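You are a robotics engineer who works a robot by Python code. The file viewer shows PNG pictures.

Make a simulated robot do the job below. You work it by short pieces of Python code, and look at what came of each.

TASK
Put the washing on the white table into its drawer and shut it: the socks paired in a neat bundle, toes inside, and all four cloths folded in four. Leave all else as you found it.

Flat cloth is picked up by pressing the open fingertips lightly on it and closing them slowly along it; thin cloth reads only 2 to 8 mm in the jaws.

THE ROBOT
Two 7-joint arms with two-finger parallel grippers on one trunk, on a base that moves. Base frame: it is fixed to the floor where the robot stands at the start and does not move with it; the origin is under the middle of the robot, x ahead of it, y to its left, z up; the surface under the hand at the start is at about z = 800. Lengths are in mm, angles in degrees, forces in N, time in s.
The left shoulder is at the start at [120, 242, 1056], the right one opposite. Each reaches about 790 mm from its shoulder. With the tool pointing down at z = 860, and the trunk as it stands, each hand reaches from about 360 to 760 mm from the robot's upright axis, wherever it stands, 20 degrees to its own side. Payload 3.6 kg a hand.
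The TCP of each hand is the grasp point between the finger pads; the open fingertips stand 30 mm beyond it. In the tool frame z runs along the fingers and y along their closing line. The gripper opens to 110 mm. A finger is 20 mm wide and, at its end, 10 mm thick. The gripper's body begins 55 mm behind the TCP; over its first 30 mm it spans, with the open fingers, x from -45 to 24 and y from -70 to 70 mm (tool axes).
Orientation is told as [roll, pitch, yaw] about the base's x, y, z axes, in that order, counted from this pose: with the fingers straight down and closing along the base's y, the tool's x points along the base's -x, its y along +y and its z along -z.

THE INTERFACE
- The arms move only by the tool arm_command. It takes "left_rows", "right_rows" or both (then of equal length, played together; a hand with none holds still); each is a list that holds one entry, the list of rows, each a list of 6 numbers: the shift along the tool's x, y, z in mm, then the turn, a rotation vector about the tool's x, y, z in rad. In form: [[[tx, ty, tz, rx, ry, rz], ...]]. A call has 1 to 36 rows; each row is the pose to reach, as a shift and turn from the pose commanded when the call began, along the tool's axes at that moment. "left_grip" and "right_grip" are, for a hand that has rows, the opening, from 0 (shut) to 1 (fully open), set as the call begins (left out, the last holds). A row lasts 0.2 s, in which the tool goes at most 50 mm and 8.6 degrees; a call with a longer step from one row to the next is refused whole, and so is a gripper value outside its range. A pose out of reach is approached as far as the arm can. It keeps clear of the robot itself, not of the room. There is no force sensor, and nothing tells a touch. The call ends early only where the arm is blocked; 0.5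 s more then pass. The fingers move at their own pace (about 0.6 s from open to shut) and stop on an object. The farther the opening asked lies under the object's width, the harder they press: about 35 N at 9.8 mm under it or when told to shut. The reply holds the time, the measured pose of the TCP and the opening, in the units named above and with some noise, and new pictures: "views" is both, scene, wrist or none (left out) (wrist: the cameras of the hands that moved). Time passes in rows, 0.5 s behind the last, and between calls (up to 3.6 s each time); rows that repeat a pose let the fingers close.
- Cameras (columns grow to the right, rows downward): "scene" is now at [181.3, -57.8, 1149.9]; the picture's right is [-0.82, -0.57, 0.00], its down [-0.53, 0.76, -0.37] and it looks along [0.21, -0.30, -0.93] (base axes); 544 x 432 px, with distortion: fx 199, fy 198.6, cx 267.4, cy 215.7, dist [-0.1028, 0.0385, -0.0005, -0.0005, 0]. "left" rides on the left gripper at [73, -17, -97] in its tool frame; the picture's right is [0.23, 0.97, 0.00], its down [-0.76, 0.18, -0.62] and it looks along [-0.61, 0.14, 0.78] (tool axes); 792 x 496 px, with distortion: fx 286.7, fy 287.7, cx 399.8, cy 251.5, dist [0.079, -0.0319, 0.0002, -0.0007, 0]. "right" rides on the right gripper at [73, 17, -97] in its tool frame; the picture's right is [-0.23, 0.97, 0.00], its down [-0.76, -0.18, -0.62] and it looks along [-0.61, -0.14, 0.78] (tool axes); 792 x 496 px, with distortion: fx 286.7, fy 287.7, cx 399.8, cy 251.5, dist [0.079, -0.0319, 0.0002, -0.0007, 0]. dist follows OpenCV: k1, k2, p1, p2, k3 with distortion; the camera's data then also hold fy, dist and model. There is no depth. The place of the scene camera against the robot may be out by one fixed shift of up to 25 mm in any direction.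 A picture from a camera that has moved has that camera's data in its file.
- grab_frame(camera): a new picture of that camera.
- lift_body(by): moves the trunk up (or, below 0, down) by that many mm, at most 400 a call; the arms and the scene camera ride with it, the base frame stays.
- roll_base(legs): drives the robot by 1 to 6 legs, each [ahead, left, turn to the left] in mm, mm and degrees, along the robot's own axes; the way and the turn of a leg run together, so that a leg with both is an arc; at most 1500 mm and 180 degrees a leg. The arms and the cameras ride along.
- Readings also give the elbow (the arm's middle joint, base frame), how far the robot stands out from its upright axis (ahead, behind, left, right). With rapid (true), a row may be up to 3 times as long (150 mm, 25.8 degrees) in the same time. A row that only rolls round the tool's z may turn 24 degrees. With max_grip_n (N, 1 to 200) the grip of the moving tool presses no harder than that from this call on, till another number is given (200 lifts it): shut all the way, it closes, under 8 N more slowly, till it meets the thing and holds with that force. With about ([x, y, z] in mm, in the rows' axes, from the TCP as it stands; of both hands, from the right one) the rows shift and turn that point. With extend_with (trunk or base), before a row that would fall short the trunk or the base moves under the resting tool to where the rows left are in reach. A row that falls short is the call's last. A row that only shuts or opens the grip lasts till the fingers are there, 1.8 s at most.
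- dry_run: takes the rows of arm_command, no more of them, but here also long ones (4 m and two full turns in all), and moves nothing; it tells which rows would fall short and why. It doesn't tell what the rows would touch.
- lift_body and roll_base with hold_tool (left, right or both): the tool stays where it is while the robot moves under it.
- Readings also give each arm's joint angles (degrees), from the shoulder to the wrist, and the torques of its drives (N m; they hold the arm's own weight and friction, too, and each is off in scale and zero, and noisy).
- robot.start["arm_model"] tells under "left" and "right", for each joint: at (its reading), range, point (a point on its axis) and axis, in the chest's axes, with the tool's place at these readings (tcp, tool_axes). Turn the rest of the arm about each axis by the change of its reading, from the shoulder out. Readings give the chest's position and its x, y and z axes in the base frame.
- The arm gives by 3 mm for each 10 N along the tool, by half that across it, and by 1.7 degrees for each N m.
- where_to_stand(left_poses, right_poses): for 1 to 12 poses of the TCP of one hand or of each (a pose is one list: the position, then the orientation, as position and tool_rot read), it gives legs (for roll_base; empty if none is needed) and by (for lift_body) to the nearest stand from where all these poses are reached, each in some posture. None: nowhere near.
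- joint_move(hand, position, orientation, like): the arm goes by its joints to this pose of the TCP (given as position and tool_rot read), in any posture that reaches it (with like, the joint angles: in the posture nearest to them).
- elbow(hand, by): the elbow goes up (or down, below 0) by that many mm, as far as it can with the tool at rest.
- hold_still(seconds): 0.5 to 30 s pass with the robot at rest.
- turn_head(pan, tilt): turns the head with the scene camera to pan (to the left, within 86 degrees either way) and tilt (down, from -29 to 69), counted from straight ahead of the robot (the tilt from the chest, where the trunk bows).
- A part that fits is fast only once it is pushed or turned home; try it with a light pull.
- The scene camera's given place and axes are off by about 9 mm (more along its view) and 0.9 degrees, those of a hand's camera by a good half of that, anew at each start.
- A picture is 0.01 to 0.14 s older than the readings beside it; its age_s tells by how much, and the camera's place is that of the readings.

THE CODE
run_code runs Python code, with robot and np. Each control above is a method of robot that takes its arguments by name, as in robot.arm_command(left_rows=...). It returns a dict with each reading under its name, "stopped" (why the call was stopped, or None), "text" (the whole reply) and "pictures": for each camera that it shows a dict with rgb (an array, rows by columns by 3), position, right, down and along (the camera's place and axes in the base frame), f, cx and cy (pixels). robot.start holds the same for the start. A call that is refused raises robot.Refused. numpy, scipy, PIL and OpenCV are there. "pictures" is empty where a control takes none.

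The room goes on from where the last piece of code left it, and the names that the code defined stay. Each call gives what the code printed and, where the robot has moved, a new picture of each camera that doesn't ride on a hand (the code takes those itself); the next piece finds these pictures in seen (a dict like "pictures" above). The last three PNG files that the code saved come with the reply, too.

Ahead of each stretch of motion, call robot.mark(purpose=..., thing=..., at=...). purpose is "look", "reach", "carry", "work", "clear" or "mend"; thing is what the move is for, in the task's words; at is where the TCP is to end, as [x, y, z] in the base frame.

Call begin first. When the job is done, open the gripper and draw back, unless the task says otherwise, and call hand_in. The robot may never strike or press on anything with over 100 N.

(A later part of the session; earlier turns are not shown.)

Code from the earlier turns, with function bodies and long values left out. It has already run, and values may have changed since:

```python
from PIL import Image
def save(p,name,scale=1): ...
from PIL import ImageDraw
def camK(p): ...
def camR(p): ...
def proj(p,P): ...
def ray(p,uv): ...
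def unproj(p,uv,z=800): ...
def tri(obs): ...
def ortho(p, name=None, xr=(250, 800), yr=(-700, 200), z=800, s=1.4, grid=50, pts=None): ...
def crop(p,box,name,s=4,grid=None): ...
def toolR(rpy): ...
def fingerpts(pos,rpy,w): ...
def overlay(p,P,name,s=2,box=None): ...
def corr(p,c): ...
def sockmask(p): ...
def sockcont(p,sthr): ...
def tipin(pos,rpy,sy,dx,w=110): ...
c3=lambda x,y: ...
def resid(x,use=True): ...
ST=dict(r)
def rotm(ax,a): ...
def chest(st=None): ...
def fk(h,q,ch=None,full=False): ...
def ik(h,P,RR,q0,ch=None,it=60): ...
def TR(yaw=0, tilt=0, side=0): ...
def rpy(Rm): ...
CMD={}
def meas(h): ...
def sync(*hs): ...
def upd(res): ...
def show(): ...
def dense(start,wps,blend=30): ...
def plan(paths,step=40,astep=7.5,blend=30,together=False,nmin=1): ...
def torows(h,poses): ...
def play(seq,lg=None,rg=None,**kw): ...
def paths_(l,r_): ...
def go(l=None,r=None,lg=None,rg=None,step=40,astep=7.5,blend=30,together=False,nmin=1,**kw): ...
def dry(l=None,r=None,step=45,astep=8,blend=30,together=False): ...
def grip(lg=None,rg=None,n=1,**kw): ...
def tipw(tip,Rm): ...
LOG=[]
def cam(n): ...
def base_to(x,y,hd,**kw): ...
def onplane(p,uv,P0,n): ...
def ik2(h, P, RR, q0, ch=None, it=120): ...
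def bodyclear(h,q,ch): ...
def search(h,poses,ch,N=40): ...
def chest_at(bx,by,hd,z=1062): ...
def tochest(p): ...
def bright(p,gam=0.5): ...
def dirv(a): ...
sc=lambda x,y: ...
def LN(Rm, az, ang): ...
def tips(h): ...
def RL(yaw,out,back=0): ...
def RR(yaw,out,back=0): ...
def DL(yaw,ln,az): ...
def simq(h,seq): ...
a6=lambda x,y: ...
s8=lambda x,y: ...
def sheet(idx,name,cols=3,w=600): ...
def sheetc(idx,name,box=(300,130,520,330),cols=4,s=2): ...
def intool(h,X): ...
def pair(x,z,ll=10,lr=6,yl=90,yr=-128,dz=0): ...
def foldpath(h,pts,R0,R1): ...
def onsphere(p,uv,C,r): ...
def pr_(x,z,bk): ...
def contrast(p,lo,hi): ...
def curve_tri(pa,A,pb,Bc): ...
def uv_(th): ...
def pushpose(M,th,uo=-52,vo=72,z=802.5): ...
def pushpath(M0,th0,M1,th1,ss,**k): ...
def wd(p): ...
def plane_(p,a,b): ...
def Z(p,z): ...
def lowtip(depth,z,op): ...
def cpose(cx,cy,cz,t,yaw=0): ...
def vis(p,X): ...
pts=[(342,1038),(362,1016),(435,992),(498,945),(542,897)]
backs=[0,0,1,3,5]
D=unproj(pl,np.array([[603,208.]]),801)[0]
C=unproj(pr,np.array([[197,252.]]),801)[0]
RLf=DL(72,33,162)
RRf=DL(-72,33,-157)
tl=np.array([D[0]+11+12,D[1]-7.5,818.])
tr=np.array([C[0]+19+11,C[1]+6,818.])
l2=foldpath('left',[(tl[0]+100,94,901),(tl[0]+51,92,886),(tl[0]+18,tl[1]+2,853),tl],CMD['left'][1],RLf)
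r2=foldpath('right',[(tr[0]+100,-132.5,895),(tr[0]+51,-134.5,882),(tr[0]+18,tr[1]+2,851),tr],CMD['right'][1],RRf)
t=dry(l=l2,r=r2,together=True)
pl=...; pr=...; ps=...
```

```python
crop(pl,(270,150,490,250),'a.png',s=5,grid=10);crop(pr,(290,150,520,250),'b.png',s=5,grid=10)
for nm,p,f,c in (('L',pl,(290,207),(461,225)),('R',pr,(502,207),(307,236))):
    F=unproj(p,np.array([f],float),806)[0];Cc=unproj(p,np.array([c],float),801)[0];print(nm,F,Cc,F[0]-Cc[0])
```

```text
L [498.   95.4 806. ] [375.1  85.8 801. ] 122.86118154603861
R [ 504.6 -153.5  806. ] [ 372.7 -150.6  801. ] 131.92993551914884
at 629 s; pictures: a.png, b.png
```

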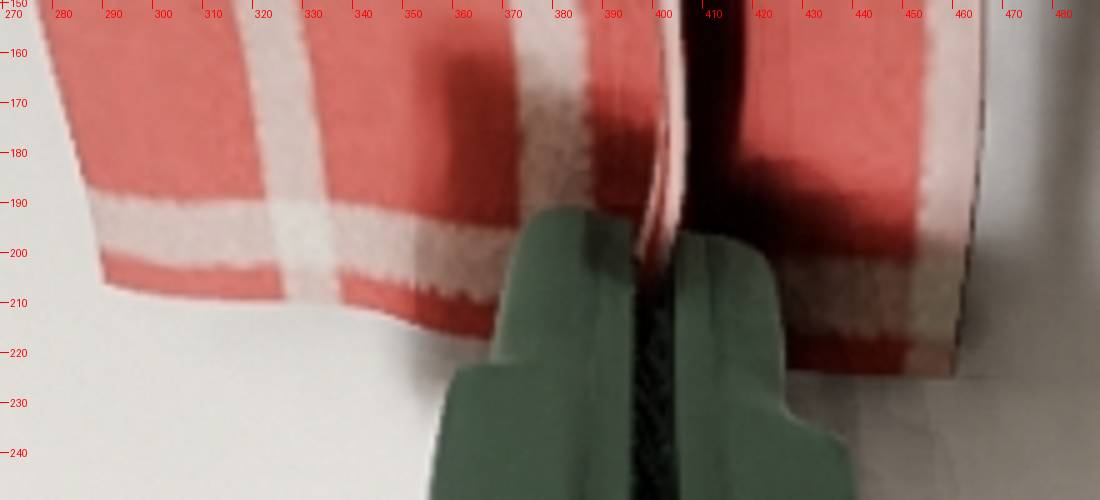

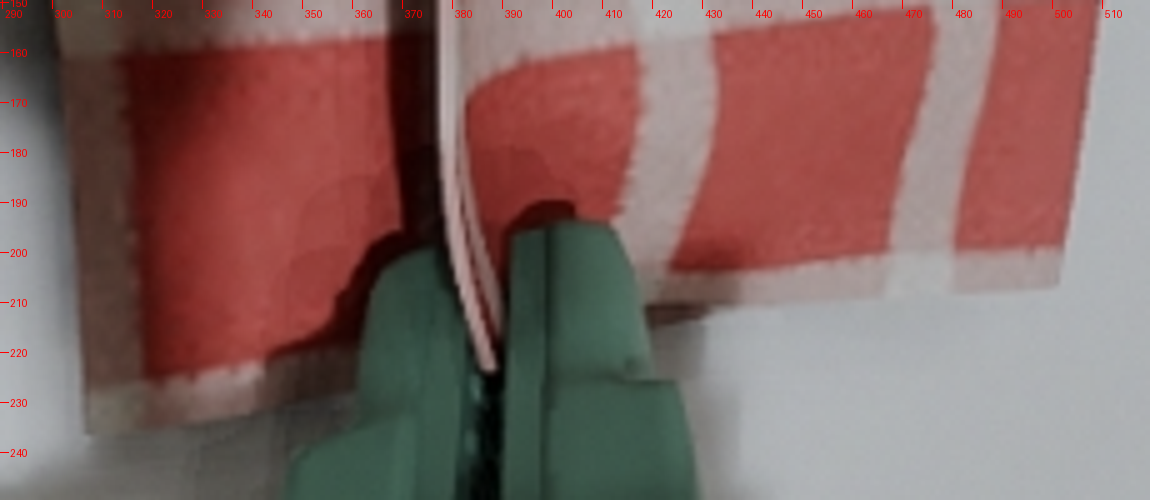

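```python
tl2=tl+[3,0,0];tr2=tr+[-12,0,0]
go(l=[tipw(tl2,RLf)],r=[tipw(tr2,RRf)],max_grip_n=25)
pl0=cam('left');pr0=cam('right')
robot.mark(purpose='clear',thing='red checked cloth',at=[490.,-110.,910.])
grip(lg=28,rg=28,max_grip_n=100)
l2=[tipw(tl2+[-4,3,14],RLf),tipw(tl2+[-8,12,36],RLf),tipw((385,150,885),DL(78,22,140)),tipw((380,205,917),DL(85,10,85))]
r2=[tipw(tr2+[-4,-3,14],RRf),tipw(tr2+[-8,-10,38],RRf),tipw((430,-140,880),DL(-50,20,-150)),tipw((490,-105,870),DL(-15,5,-150))]
t=dry(l=l2,r=r2,together=True)
if 'every row' in t:
    go(l=l2,r=r2,together=True,step=[12,18,40,40],blend=8)
    show()
    ps=cam('scene'); pl=cam('left'); pr=cam('right')
    ortho(ps,'a.png',xr=(280,600),yr=(-220,170),z=803,s=2.6,grid=25); sheet([pl0,pr0],'b.png',cols=2,w=792); save(pr,'r.png')
```

```text
10 rows: every row is in reach
l [381.3 210.9 948. ] [ 0.3 10.  85.2] w 27.9 d [0.8 0.7 1.5] q [ 125.   43. -125.  110.  -90.   70.  -59.] el [ 222.  460. 1238.]
r [ 488.5 -106.3  899.8] [  3.4  -3.7 -15.2] w 27.8 d [ 0.8  0.  -0.1] q [ 105.   25. -108.   81. -110.   83. -133.] el [ 290. -326. 1166.]
t 633.3 base [-90.9, 22.5, 0.2] chest [-25.5, 23.2, 1153.9] out [622.0, 324.0, 511.0, 423.0]
at 633 s; pictures: scene, a.png, b.png, r.png
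```

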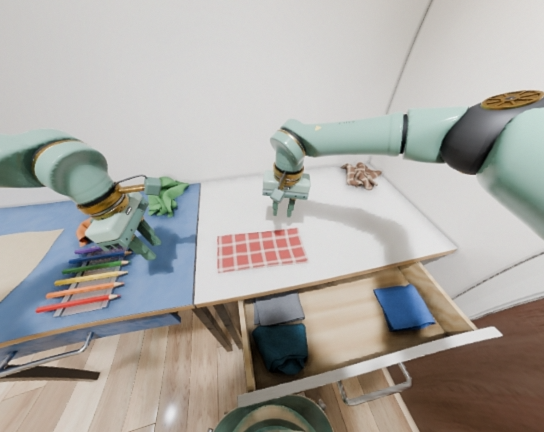

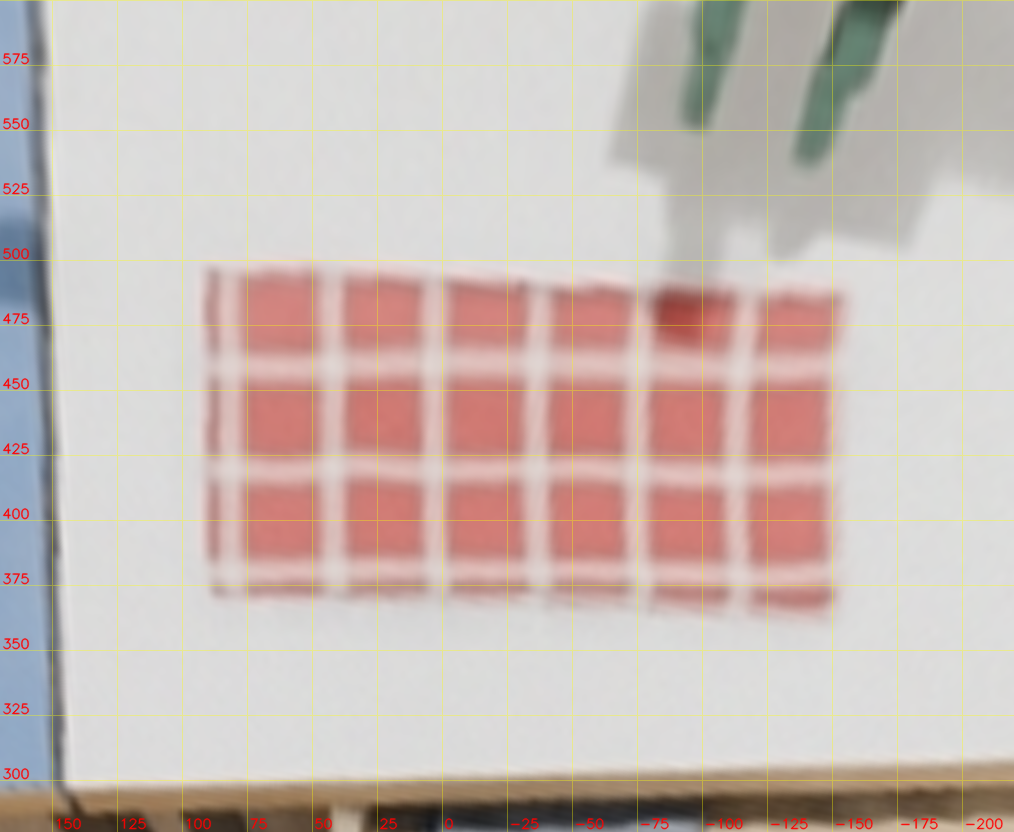

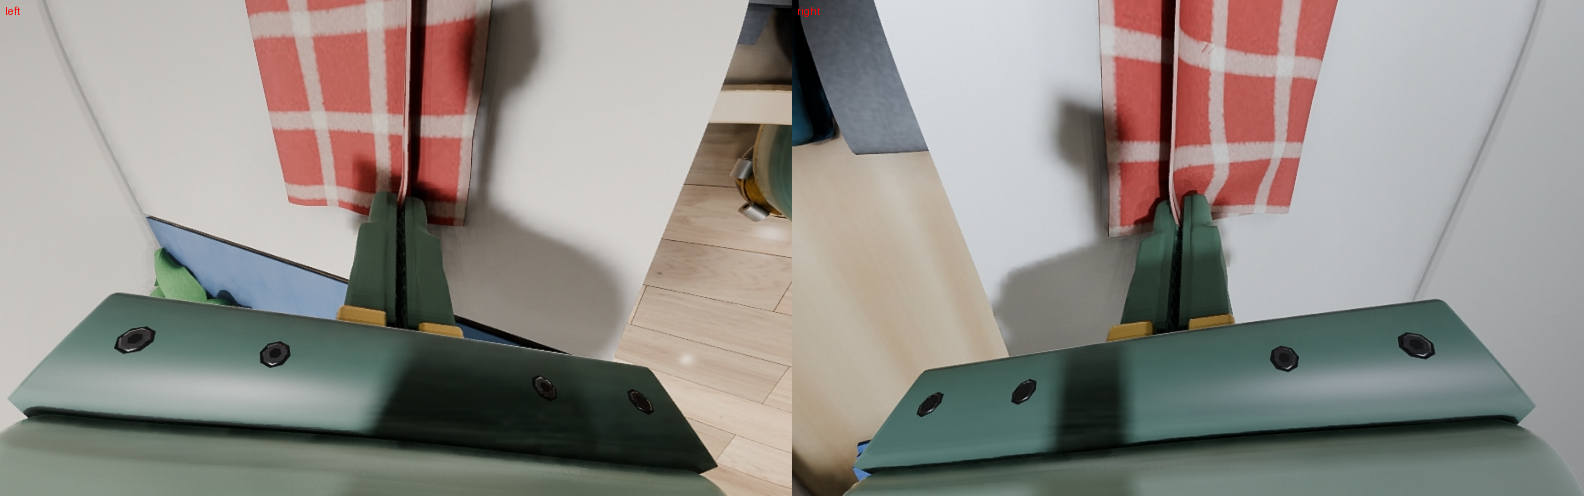

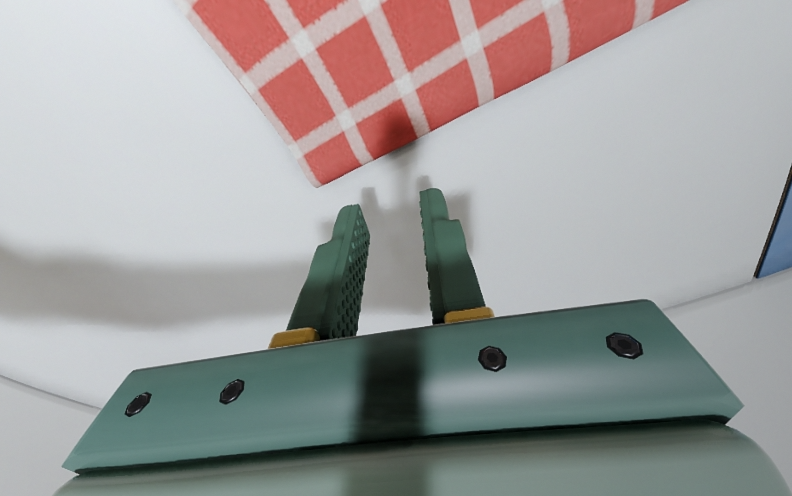

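```python
M0=(430,-31);th0=-2;M1=(378,-76);th1=-53
k=dict(uo=5,vo=15)
start=[pushpose(M0,th0,z=830,**k),pushpose(M0,th0,z=801,**k)]
pp=pushpath(M0,th0,M1,th1,[0.2,0.4,0.6,0.8,1.0],z=801,**k)
t=dry(r=start+pp)
if 'every row' in t:
    robot.mark(purpose='work',thing='red checked cloth',at=[float(v) for v in pp[-1][0]])
    go(r=start,rg=100,step=[35,14],blend=6,max_grip_n=100)
    print(ST['right_position']);pr0=cam('right')
    go(r=pp,step=16,astep=6,blend=6)
    show()
    ps=cam('scene'); pr=cam('right')
    ortho(ps,'a.png',xr=(220,540),yr=(-240,130),z=803,s=2.6,grid=25); sheet([pr0,pr],'b.png',cols=2,w=792)
```

```text
10 rows: every row is in reach
[444.2, -27.4, 832.5]
l [381.1 211.1 947.8] [ 0.2 10.  85.1] w 27.9 d [0.6 0.9 1.3] q [ 125.   43. -125.  110.  -90.   70.  -59.] el [ 222.  460. 1238.]
r [391.2 -84.5 831.9] [  0.2  -0.3 -53.3] w 100.6 d [0.2 0.5 0.9] q [  96.   27. -109.   98. -121.   83.  -77.] el [ 288. -338. 1124.]
t 637.6 base [-90.9, 22.5, 0.2] chest [-25.8, 23.4, 1153.9] out [540.0, 324.0, 511.0, 428.0]
at 638 s; pictures: scene, a.png, b.png
```

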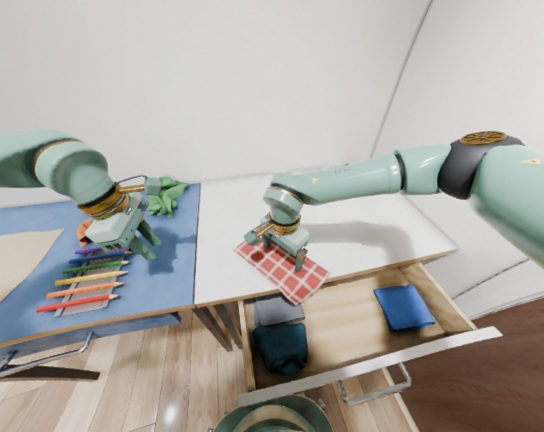

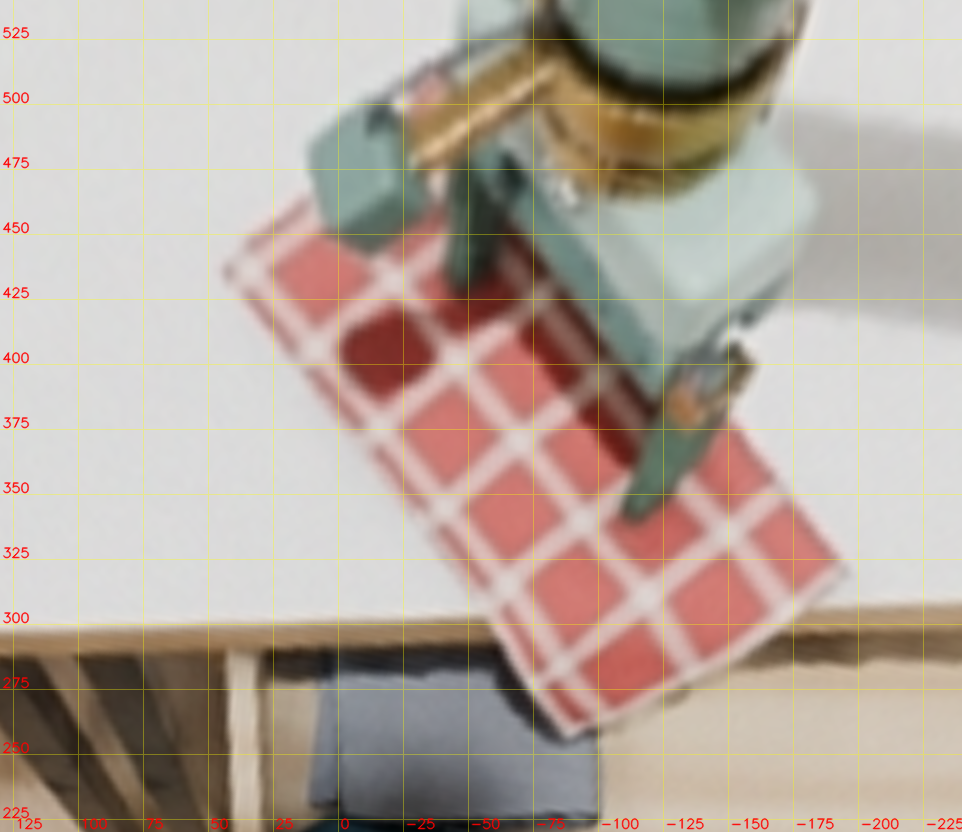

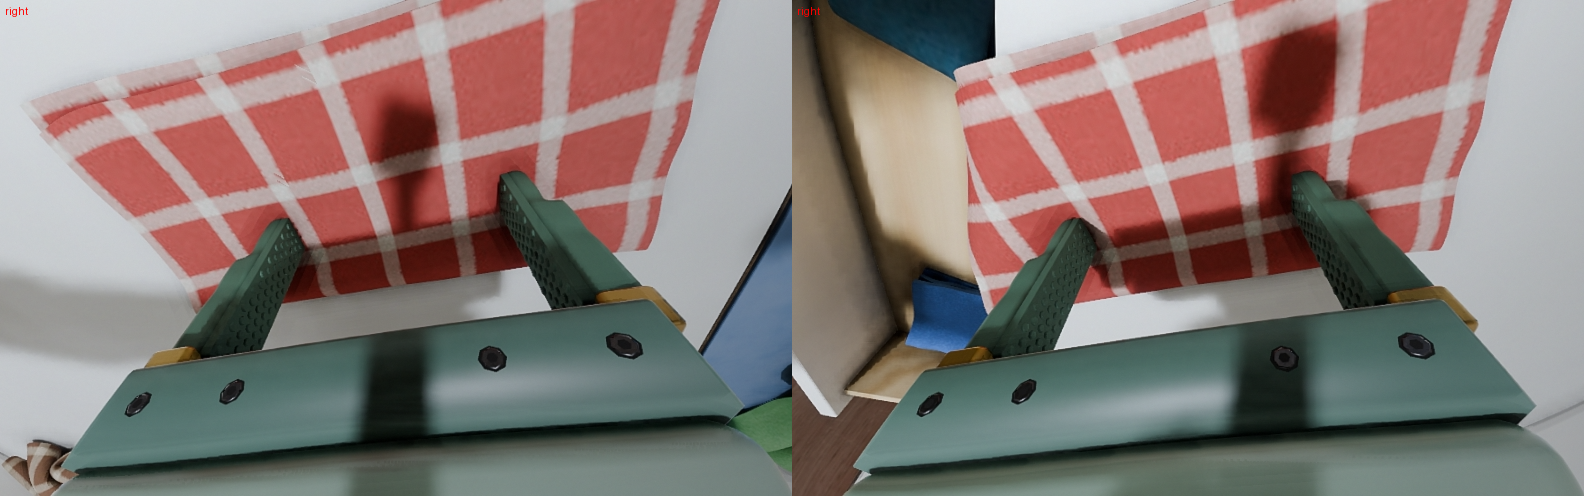

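```python
th=-53;u,v=uv_(th);Em=np.array([281,-149,0.])
yw=-53;ln=68
Rk=DL(yw,ln,yw-90);uk=dirv(yw+90)
back=[pushpose(M1,th1,z=822,**k),tipw((375,-170,860),DL(-48,14,-115)),tipw((305,-232,828),DL(-42,44,-118)),tipw(Z(Em-28*uk+20*v,792),DL(-48,ln-6,-135)),tipw(Z(Em-20*uk,783),Rk)]
t=dry(r=back+[tipw(Z(Em+40*uk,785),Rk),tipw(Z(Em+25*uk,830),Rk)])
if 'every row' in t:
    robot.mark(purpose='reach',thing='red checked cloth',at=[float(x) for x in tipw(Z(Em+25*uk,815),Rk)[0]])
    go(r=back,step=[20,40,40,35,25],blend=12,max_grip_n=100)
    show()
    ps=cam('scene'); pr=cam('right')
    crop(bright(pr,0.7),(260,20,560,330),'a.png',s=3.2,grid=20)
    crop(contrast(ps,20,240),(265,245,365,320),'b.png',s=10,grid=10)
```

```text
14 rows: every row is in reach
l [381.2 210.7 947.9] [ 0.2  9.9 85.2] w 27.9 d [0.7 0.5 1.4] q [ 125.   42. -125.  110.  -90.   70.  -59.] el [ 222.  460. 1238.]
r [ 241.5 -178.8  792.6] [ 68.   -0.2 -53. ] w 100.6 d [-1.3 -1.  -1.6] q [ -29.   46.  -14.  129. -160.    9.  -92.] el [-122. -435.  960.]
t 641.7 base [-90.9, 22.4, 0.2] chest [-25.7, 23.0, 1154.0] out [535.0, 324.0, 511.0, 538.0]
at 642 s; pictures: scene, a.png, b.png
```

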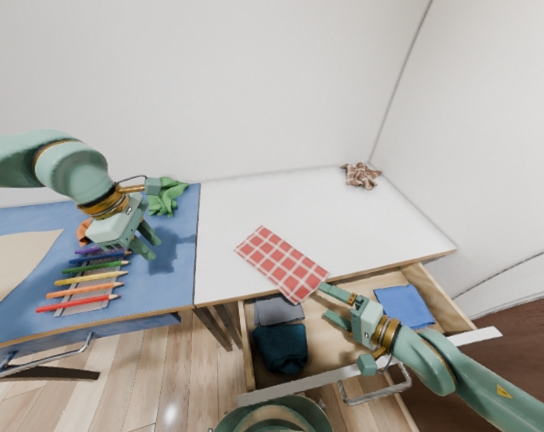

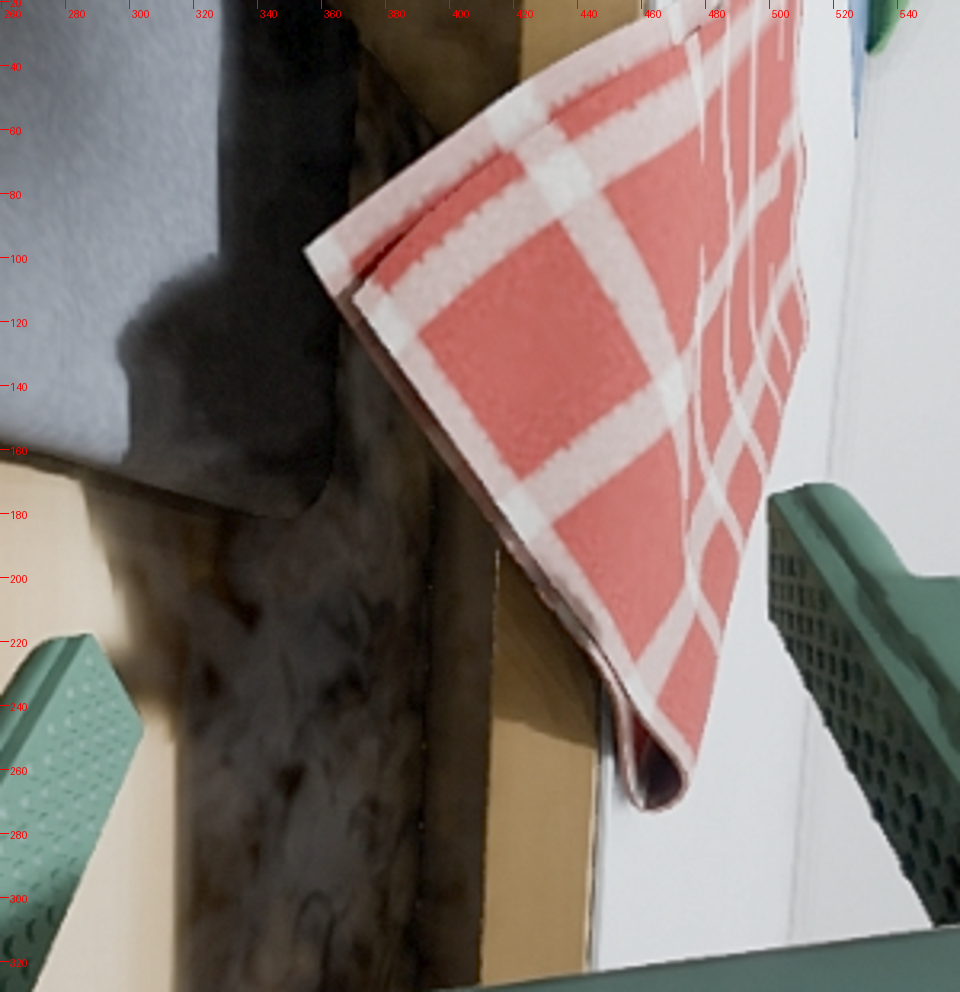

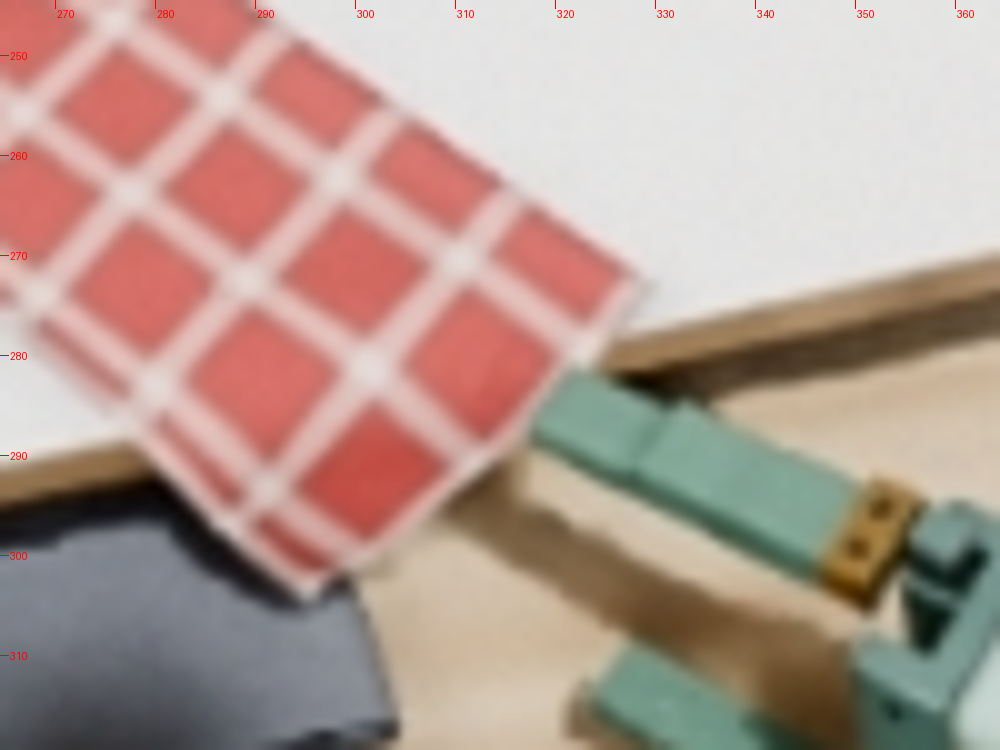

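```python
for nm,a,b in (('Cbot',(354,98),(295.5,304.5)),('s1',(381,119),(299,300.5)),('s2',(423,181),(311.5,290.5)),('s3',(464,232),(322.5,280)),('E',(473,268),(330,273)),('in2',(470,143),(301.5,281.5))):
    X,e=tri([(pr,a),(ps,b)]);print(nm,X.round(1),np.round(e,1),intool('right',X).round(1))
print(unproj(pr,np.array([[447,260.],[445,320]]),799.5))
```

```text
Cbot [274.5 -98.8 753.3] [1.1 1.1] [44.  -8.5 83.8]
s1 [ 278.6 -108.4  767.2] [2.1 2.1] [33.9  3.4 76.2]
s2 [ 288.2 -140.3  789.8] [1. 1.] [ 2.7 20.  57.1]
s3 [ 299.8 -167.8  811.6] [0.3 0.3] [-26.3  37.5  42.2]
E [ 312.3 -190.   815.8] [1.7 1.7] [-51.6  40.2  37.5]
in2 [ 307.3 -117.4  809.4] [0.8 0.8] [ 9.5 49.1 76.7]
[[ 311.7 -185.   799.5]
 [ 314.5 -223.1  799.5]]
at 642 s; pictures: none, as the robot has not moved
```

```python
mid=np.array([285.5,-131.5,0])
def lowtip(depth,z,op,dx=0): 
    return tipw(Z(mid+depth*uk+[dx,0,0],z)+op/2*Rk[:,1],Rk)
p_in=[lowtip(-14,749,78),lowtip(22,749,78)]
p_up=[lowtip(22,760,78),lowtip(22,772,78,-8),lowtip(22,785,78,-13),lowtip(22,797,78,-15)]
t=dry(r=p_in+p_up)
if 'every row' in t:
    go(r=p_in,step=20,blend=6,rg=78,max_grip_n=100,nmin=4)
    pr0=cam('right');ps0=cam('scene')
    go(r=p_up,step=12,blend=4)
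    show()
    ps=cam('scene'); pr=cam('right')
    sheetc([pr0,pr],'a.png',box=(220,60,520,340),cols=2,s=3)
    sheetc([ps0,ps],'b.png',box=(265,245,355,325),cols=2,s=8)
```

```text
4 rows: every row is in reach
l [381.2 210.9 947.9] [ 0.2  9.9 85.2] w 27.9 d [0.7 0.7 1.4] q [ 125.   42. -125.  110.  -90.   70.  -59.] el [ 222.  460. 1238.]
r [ 276.2 -126.9  842.4] [ 67.9  -0.2 -53. ] w 78.4 d [-1.3 -0.7 -2. ] q [ -21.   26.  -10.  137. -155.   39. -120.] el [-127. -353.  895.]
t 644.9 base [-90.9, 22.5, 0.2] chest [-26.5, 22.2, 1154.1] out [535.0, 324.0, 511.0, 441.0]
at 645 s; pictures: scene, a.png, b.png
```

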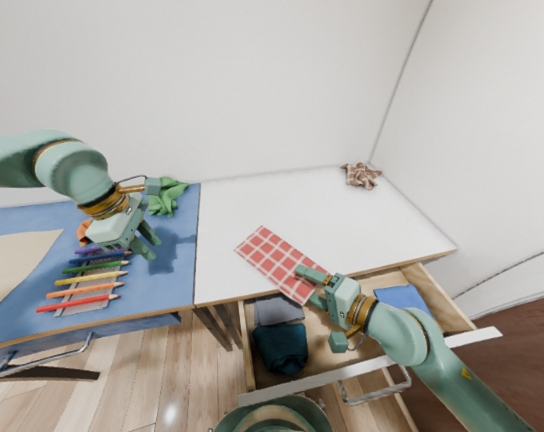

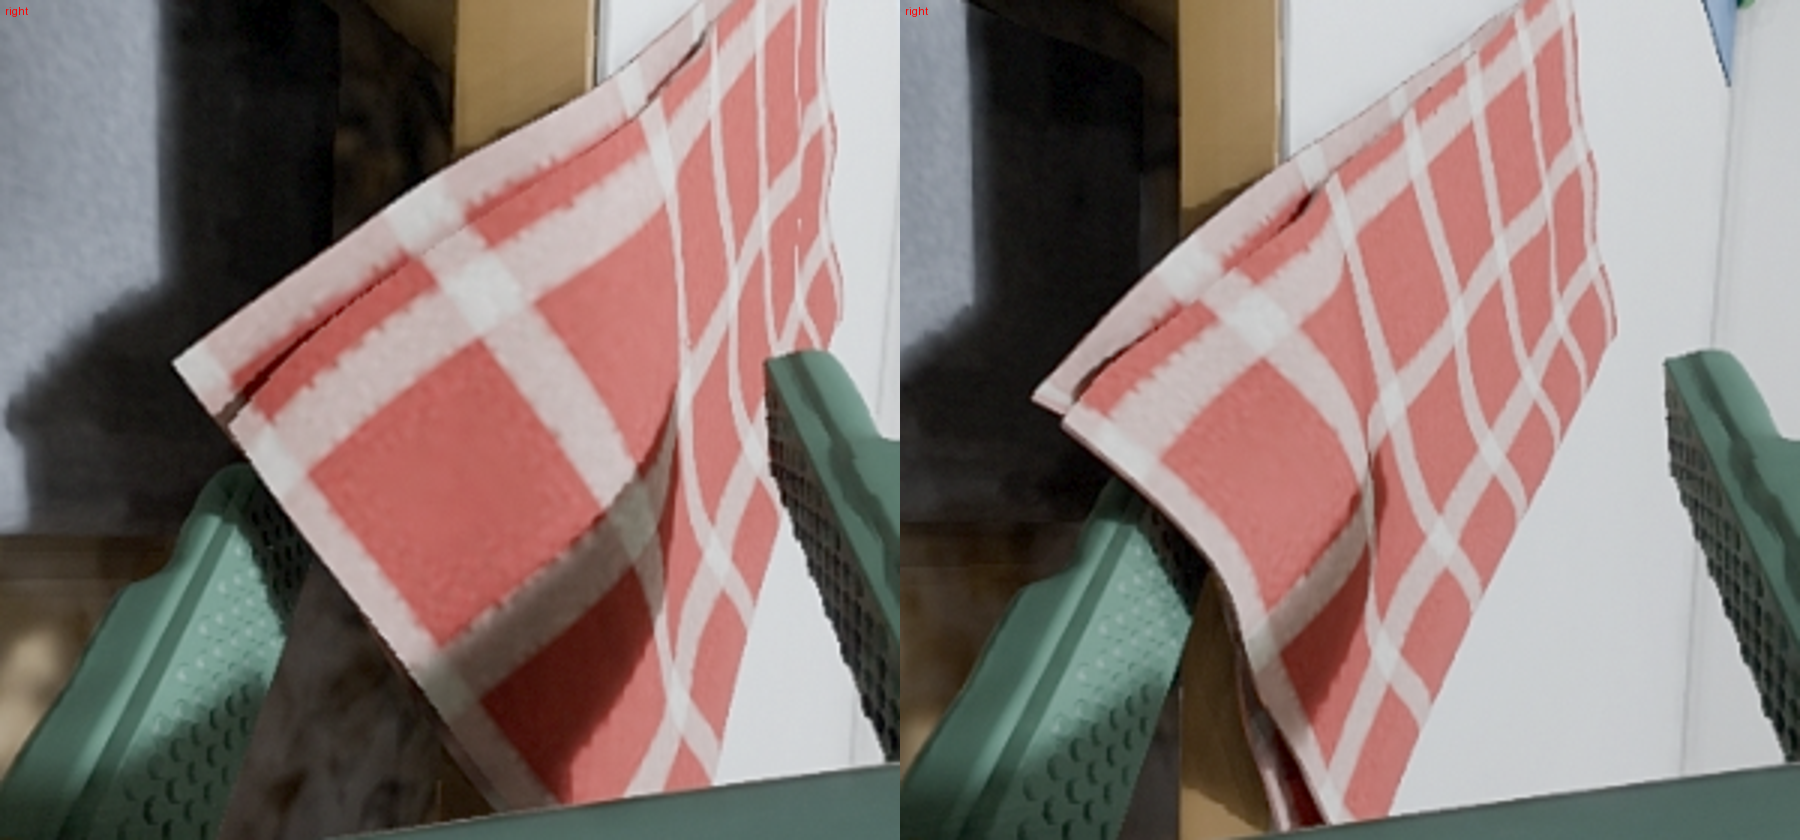

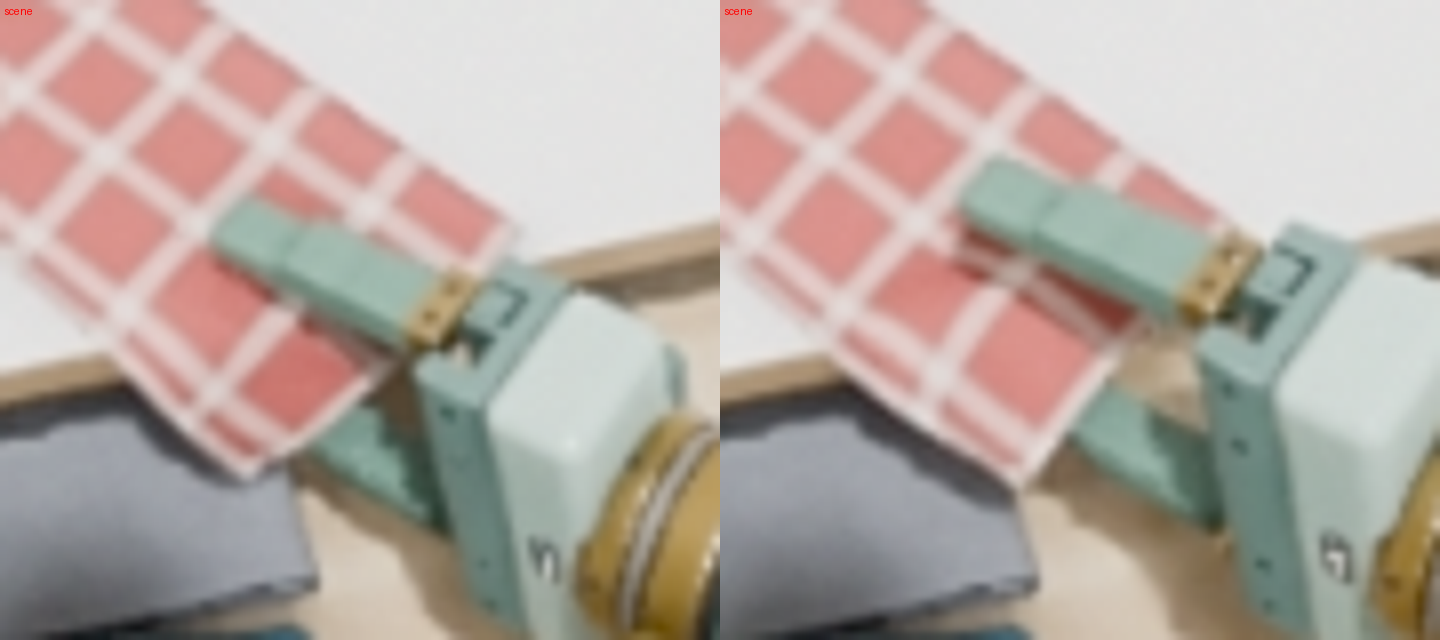

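```python
RS=[p for p in LOG if p['name']=='right']
pq=RS[-3];print([p['t'] for p in RS[-3:]])
crop(bright(pr0,0.7),(260,150,460,340),'a.png',s=5,grid=10)
for nm,a,b in (('Cbot',(354,98),(278,181)),('Ctop',(370,113),(296,202)),('s1',(381,119),(311,215)),('s2',(423,181),(367,284)),('in1',(436,73),(383,157))):
    X,e=tri([(pq,a),(pr0,b)]);print(nm,X.round(1),np.round(e,1))
print(pr0['st']['right_position'],np.array(pr0['st']['right_position'])+30*Rk[:,2]-39*Rk[:,1])
```

```text
[641.7, 643.2, 644.9]
Cbot [278.4 -97.6 751.1] [0.4 0.4]
Ctop [ 278.4 -106.2  761.2] [0.7 0.7]
s1 [ 277.6 -110.8  769. ] [0.1 0.1]
s2 [ 294.9 -139.4  786.4] [1.3 1.3]
in1 [289.7 -87.3 793.6] [0.2 0.2]
[292.7, -126.9, 796.3] [ 303.2 -119.   748.9]
at 645 s; pictures: a.png
```

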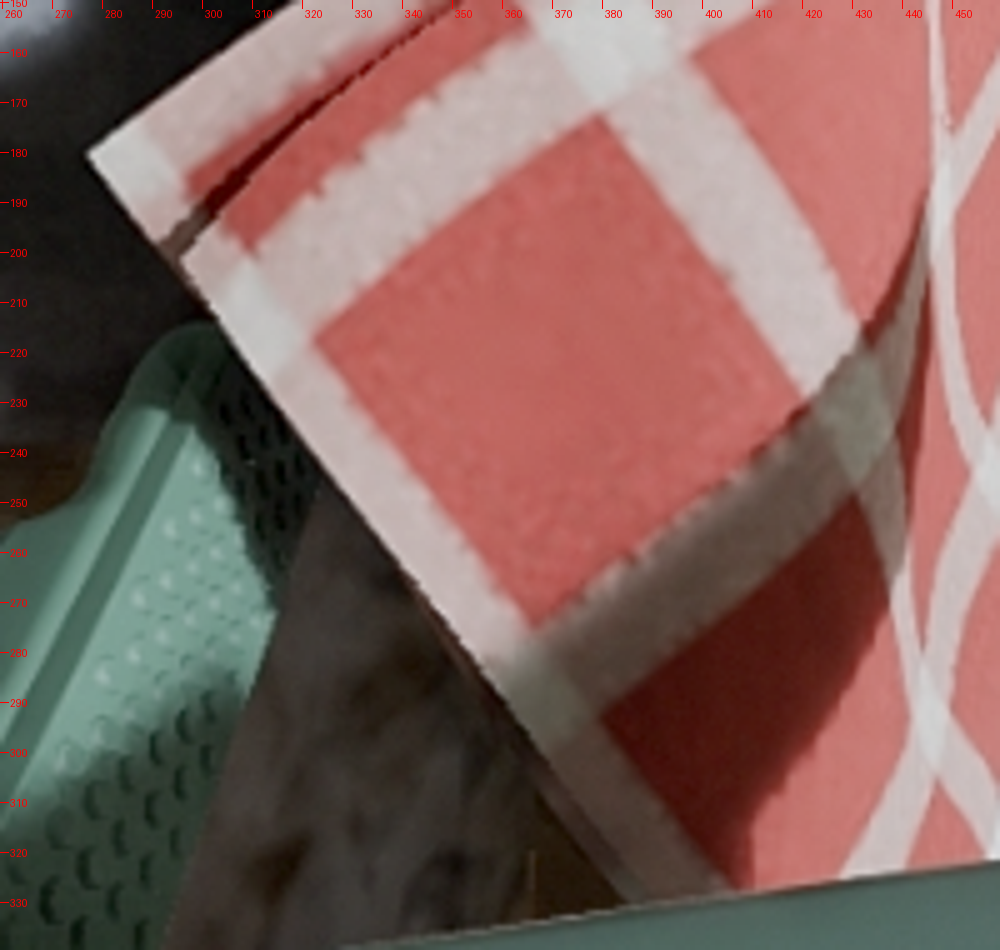

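```python
import inspect
show()
pr=cam('right'); ps=cam('scene')
save(pr,'r.png'); save(ps,'s.png')
```

```text
l [381.2 210.9 947.9] [ 0.2  9.9 85.2] w 27.9 d [0.7 0.7 1.4] q [ 125.   42. -125.  110.  -90.   70.  -59.] el [ 222.  460. 1238.]
r [ 276.2 -126.9  842.4] [ 67.9  -0.2 -53. ] w 78.4 d [-1.3 -0.7 -2. ] q [ -21.   26.  -10.  137. -155.   39. -120.] el [-127. -353.  895.]
t 644.9 base [-90.9, 22.5, 0.2] chest [-26.5, 22.2, 1154.1] out [535.0, 324.0, 511.0, 441.0]
at 645 s; pictures: r.png, s.png
```

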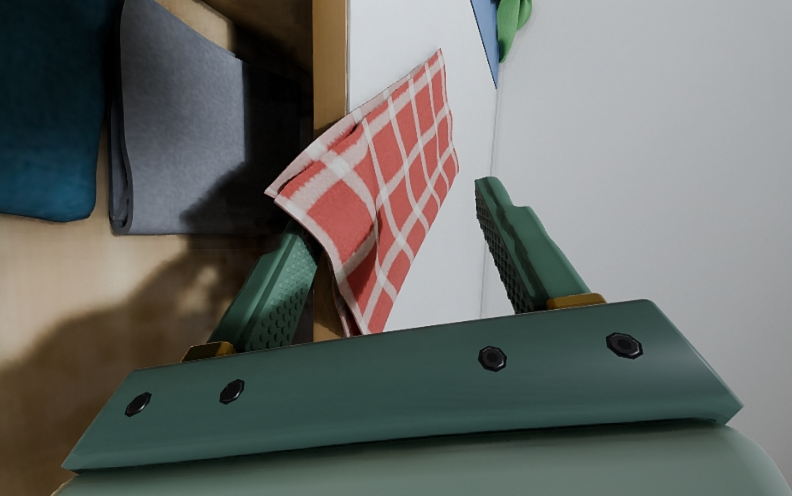

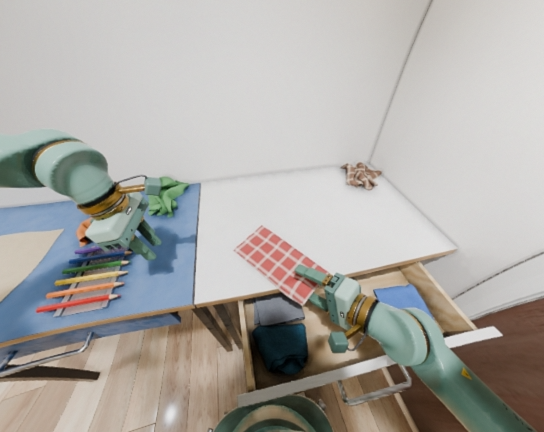

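```python
crop(pr,(220,100,460,360),'c1.png',4,20)
crop(ps,(220,210,380,340),'c2.png',6,20)
print(Rk, uk, mid)
def lt(h='right'):
    p,Rm=ST[h][0],ST[h][1]
    return None
print(ST.keys(), CMD['right'])
for a in [(22,797,78,-15),(22,780,78,-10),(22,765,78,0),(32,755,78,0),(32,766,78,0),(32,778,78,-9),(32,797,78,-17)]:
    P=lowtip(*a); tip=P[0]+30*Rk[:,2]-a[2]/2*Rk[:,1]
    print(a,P[0].round(1),tip.round(1), 'corners',[(tip+s*10*Rk[:,0]).round(1) for s in (-1,1)],'outer',(tip-10*Rk[:,1]).round(1))
```

```text
[[-0.6  0.3  0.7]
 [ 0.8  0.2  0.6]
 [-0.   0.9 -0.4]] [0.8 0.6 0. ] [ 285.5 -131.5    0. ]
dict_keys(['stopped', 'text', 'time', 'left_position', 'left_tool_rot', 'left_grip_width', 'left_joint angles', 'left_joint torques', 'left_elbow', 'right_position', 'right_tool_rot', 'right_grip_width', 'right_joint angles', 'right_joint torques', 'right_elbow', 'trunk travel left (down, up)', 'robot x, y, heading', 'stands out', 'chest position', 'chest axes', 'head pan, tilt', 'pictures', "left joints allow a turn about the tool's z of", "right joints allow a turn about the tool's z of"]) (array([ 277.5, -126.2,  844.4]), array([[-0.6,  0.3,  0.7],
       [ 0.8,  0.2,  0.6],
       [ 0. ,  0.9, -0.4]]))
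(22, 797, 78, -15) [ 277.5 -126.2  844.4] [ 288.1 -118.3  797. ] corners [array([ 294.1, -126.2,  797. ]), array([ 282.1, -110.3,  797. ])] outer [ 285.1 -120.5  787.7]
(22, 780, 78, -10) [ 282.5 -126.2  827.4] [ 293.1 -118.3  780. ] corners [array([ 299.1, -126.2,  780. ]), array([ 287.1, -110.3,  780. ])] outer [ 290.1 -120.5  770.7]
(22, 765, 78, 0) [ 292.5 -126.2  812.4] [ 303.1 -118.3  765. ] corners [array([ 309.1, -126.2,  765. ]), array([ 297.1, -110.3,  765. ])] outer [ 300.1 -120.5  755.7]
(32, 755, 78, 0) [ 300.5 -120.2  802.4] [ 311.1 -112.2  755. ] corners [array([ 317.1, -120.2,  755. ]), array([ 305. , -104.3,  755. ])] outer [ 308.1 -114.5  745.7]
(32, 766, 78, 0) [ 300.5 -120.2  813.4] [ 311.1 -112.2  766. ] corners [array([ 317.1, -120.2,  766. ]), array([ 305. , -104.3,  766. ])] outer [ 308.1 -114.5  756.7]
(32, 778, 78, -9) [ 291.5 -120.2  825.4] [ 302.1 -112.2  778. ] corners [array([ 308.1, -120.2,  778. ]), array([ 296. , -104.3,  778. ])] outer [ 299.1 -114.5  768.7]
(32, 797, 78, -17) [ 283.5 -120.2  844.4] [ 294.1 -112.2  797. ] corners [array([ 300.1, -120.2,  797. ]), array([ 288. , -104.3,  797. ])] outer [ 291.1 -114.5  787.7]
at 645 s; pictures: c1.png, c2.png
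```

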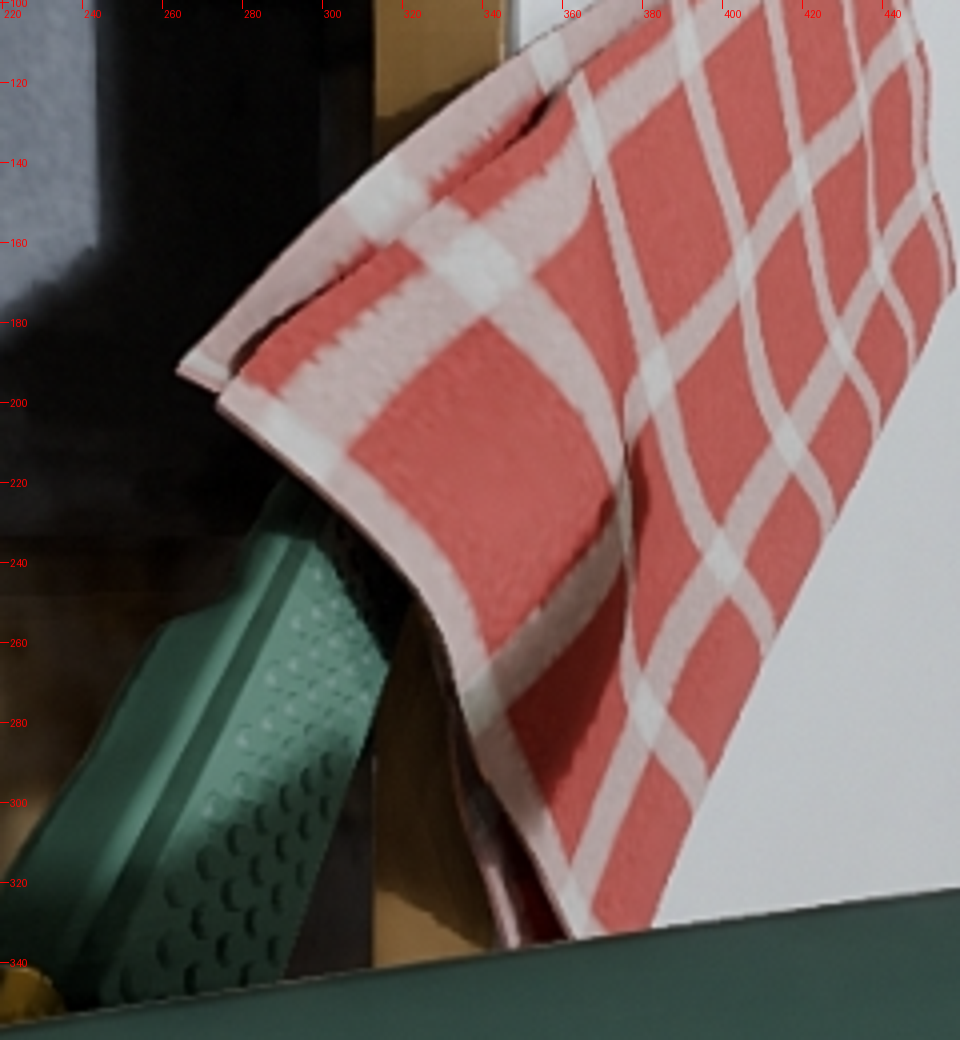

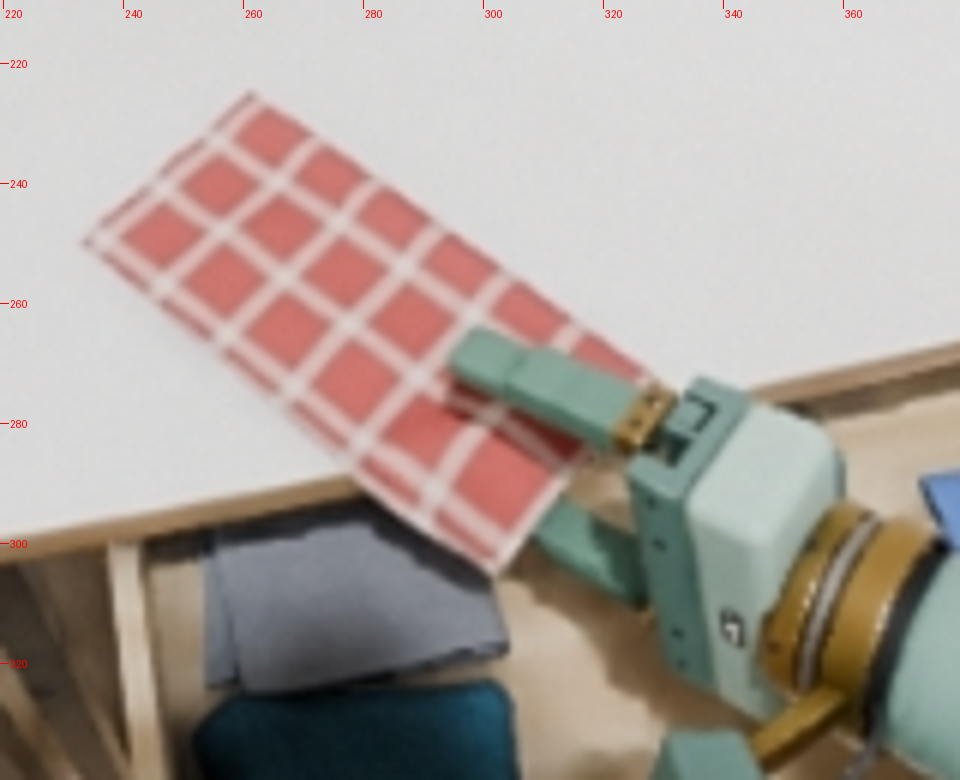

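```python
def padpts(h,side=-1):
    P=np.array(ST[h+'_position']);Rm=CMD[h][1];w=ST[h+'_grip_width']
    return {(x,z):P+x*Rm[:,0]+side*w/2*Rm[:,1]+z*Rm[:,2] for x in(-10,10) for z in (30,20,10,0)}
def overlay(p,box,name,pts,s=4):
    im=Image.fromarray(np.asarray(p['rgb']).astype(np.uint8)).crop(box);im=im.resize((im.width*s,im.height*s),Image.BICUBIC)
    d=ImageDraw.Draw(im)
    for k,X in pts.items():
        u,v=np.ravel(proj(p,X))[:2];x=(u-box[0]+.5)*s;y=(v-box[1]+.5)*s
        d.ellipse([x-3,y-3,x+3,y+3],fill=(255,255,0));d.text((x+4,y-4),str(k),fill=(0,255,255))
    im.save(name)
pts=padpts('right');pts.update({('u',)+k:v for k,v in padpts('right',1).items()})
overlay(pr,(220,140,560,360),'c1.png',pts,4)
```

```text
at 645 s; pictures: c1.png
```

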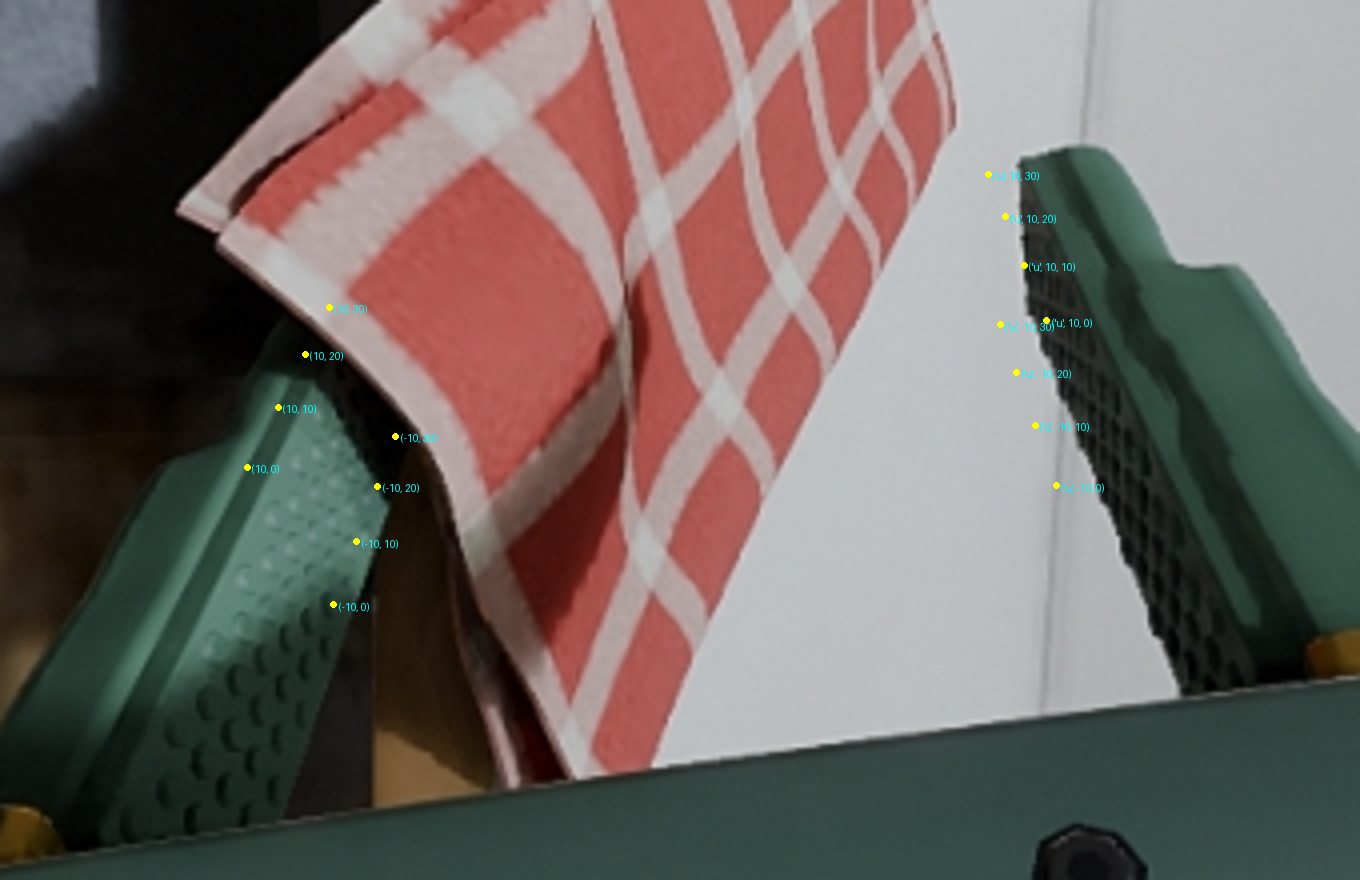

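```python
robot.mark(purpose='mend',thing='red checked cloth',at=lowtip(32,755,78,0)[0].tolist())
go(r=[lowtip(22,778,78,-10),lowtip(23,760,78,-4),lowtip(28,753,78,0),lowtip(32,756,78,0)],step=14,blend=6)
show()
pr=cam('right')
pts=padpts('right')
overlay(pr,(220,140,560,360),'c1.png',pts,4)
```

```text
l [381.2 210.8 948. ] [ 0.2  9.9 85.2] w 27.9 d [0.7 0.6 1.5] q [ 125.   42. -125.  110.  -90.   70.  -59.] el [ 222.  460. 1238.]
r [ 300.9 -122.7  801.7] [ 68.   -0.2 -53. ] w 78.4 d [ 0.4 -2.5 -1.7] q [ -16.   26.  -14.  126. -151.   32. -122.] el [-103. -352.  882.]
t 646.4 base [-90.9, 22.5, 0.2] chest [-26.6, 22.1, 1154.1] out [534.0, 324.0, 511.0, 439.0]
at 646 s; pictures: scene, c1.png
```

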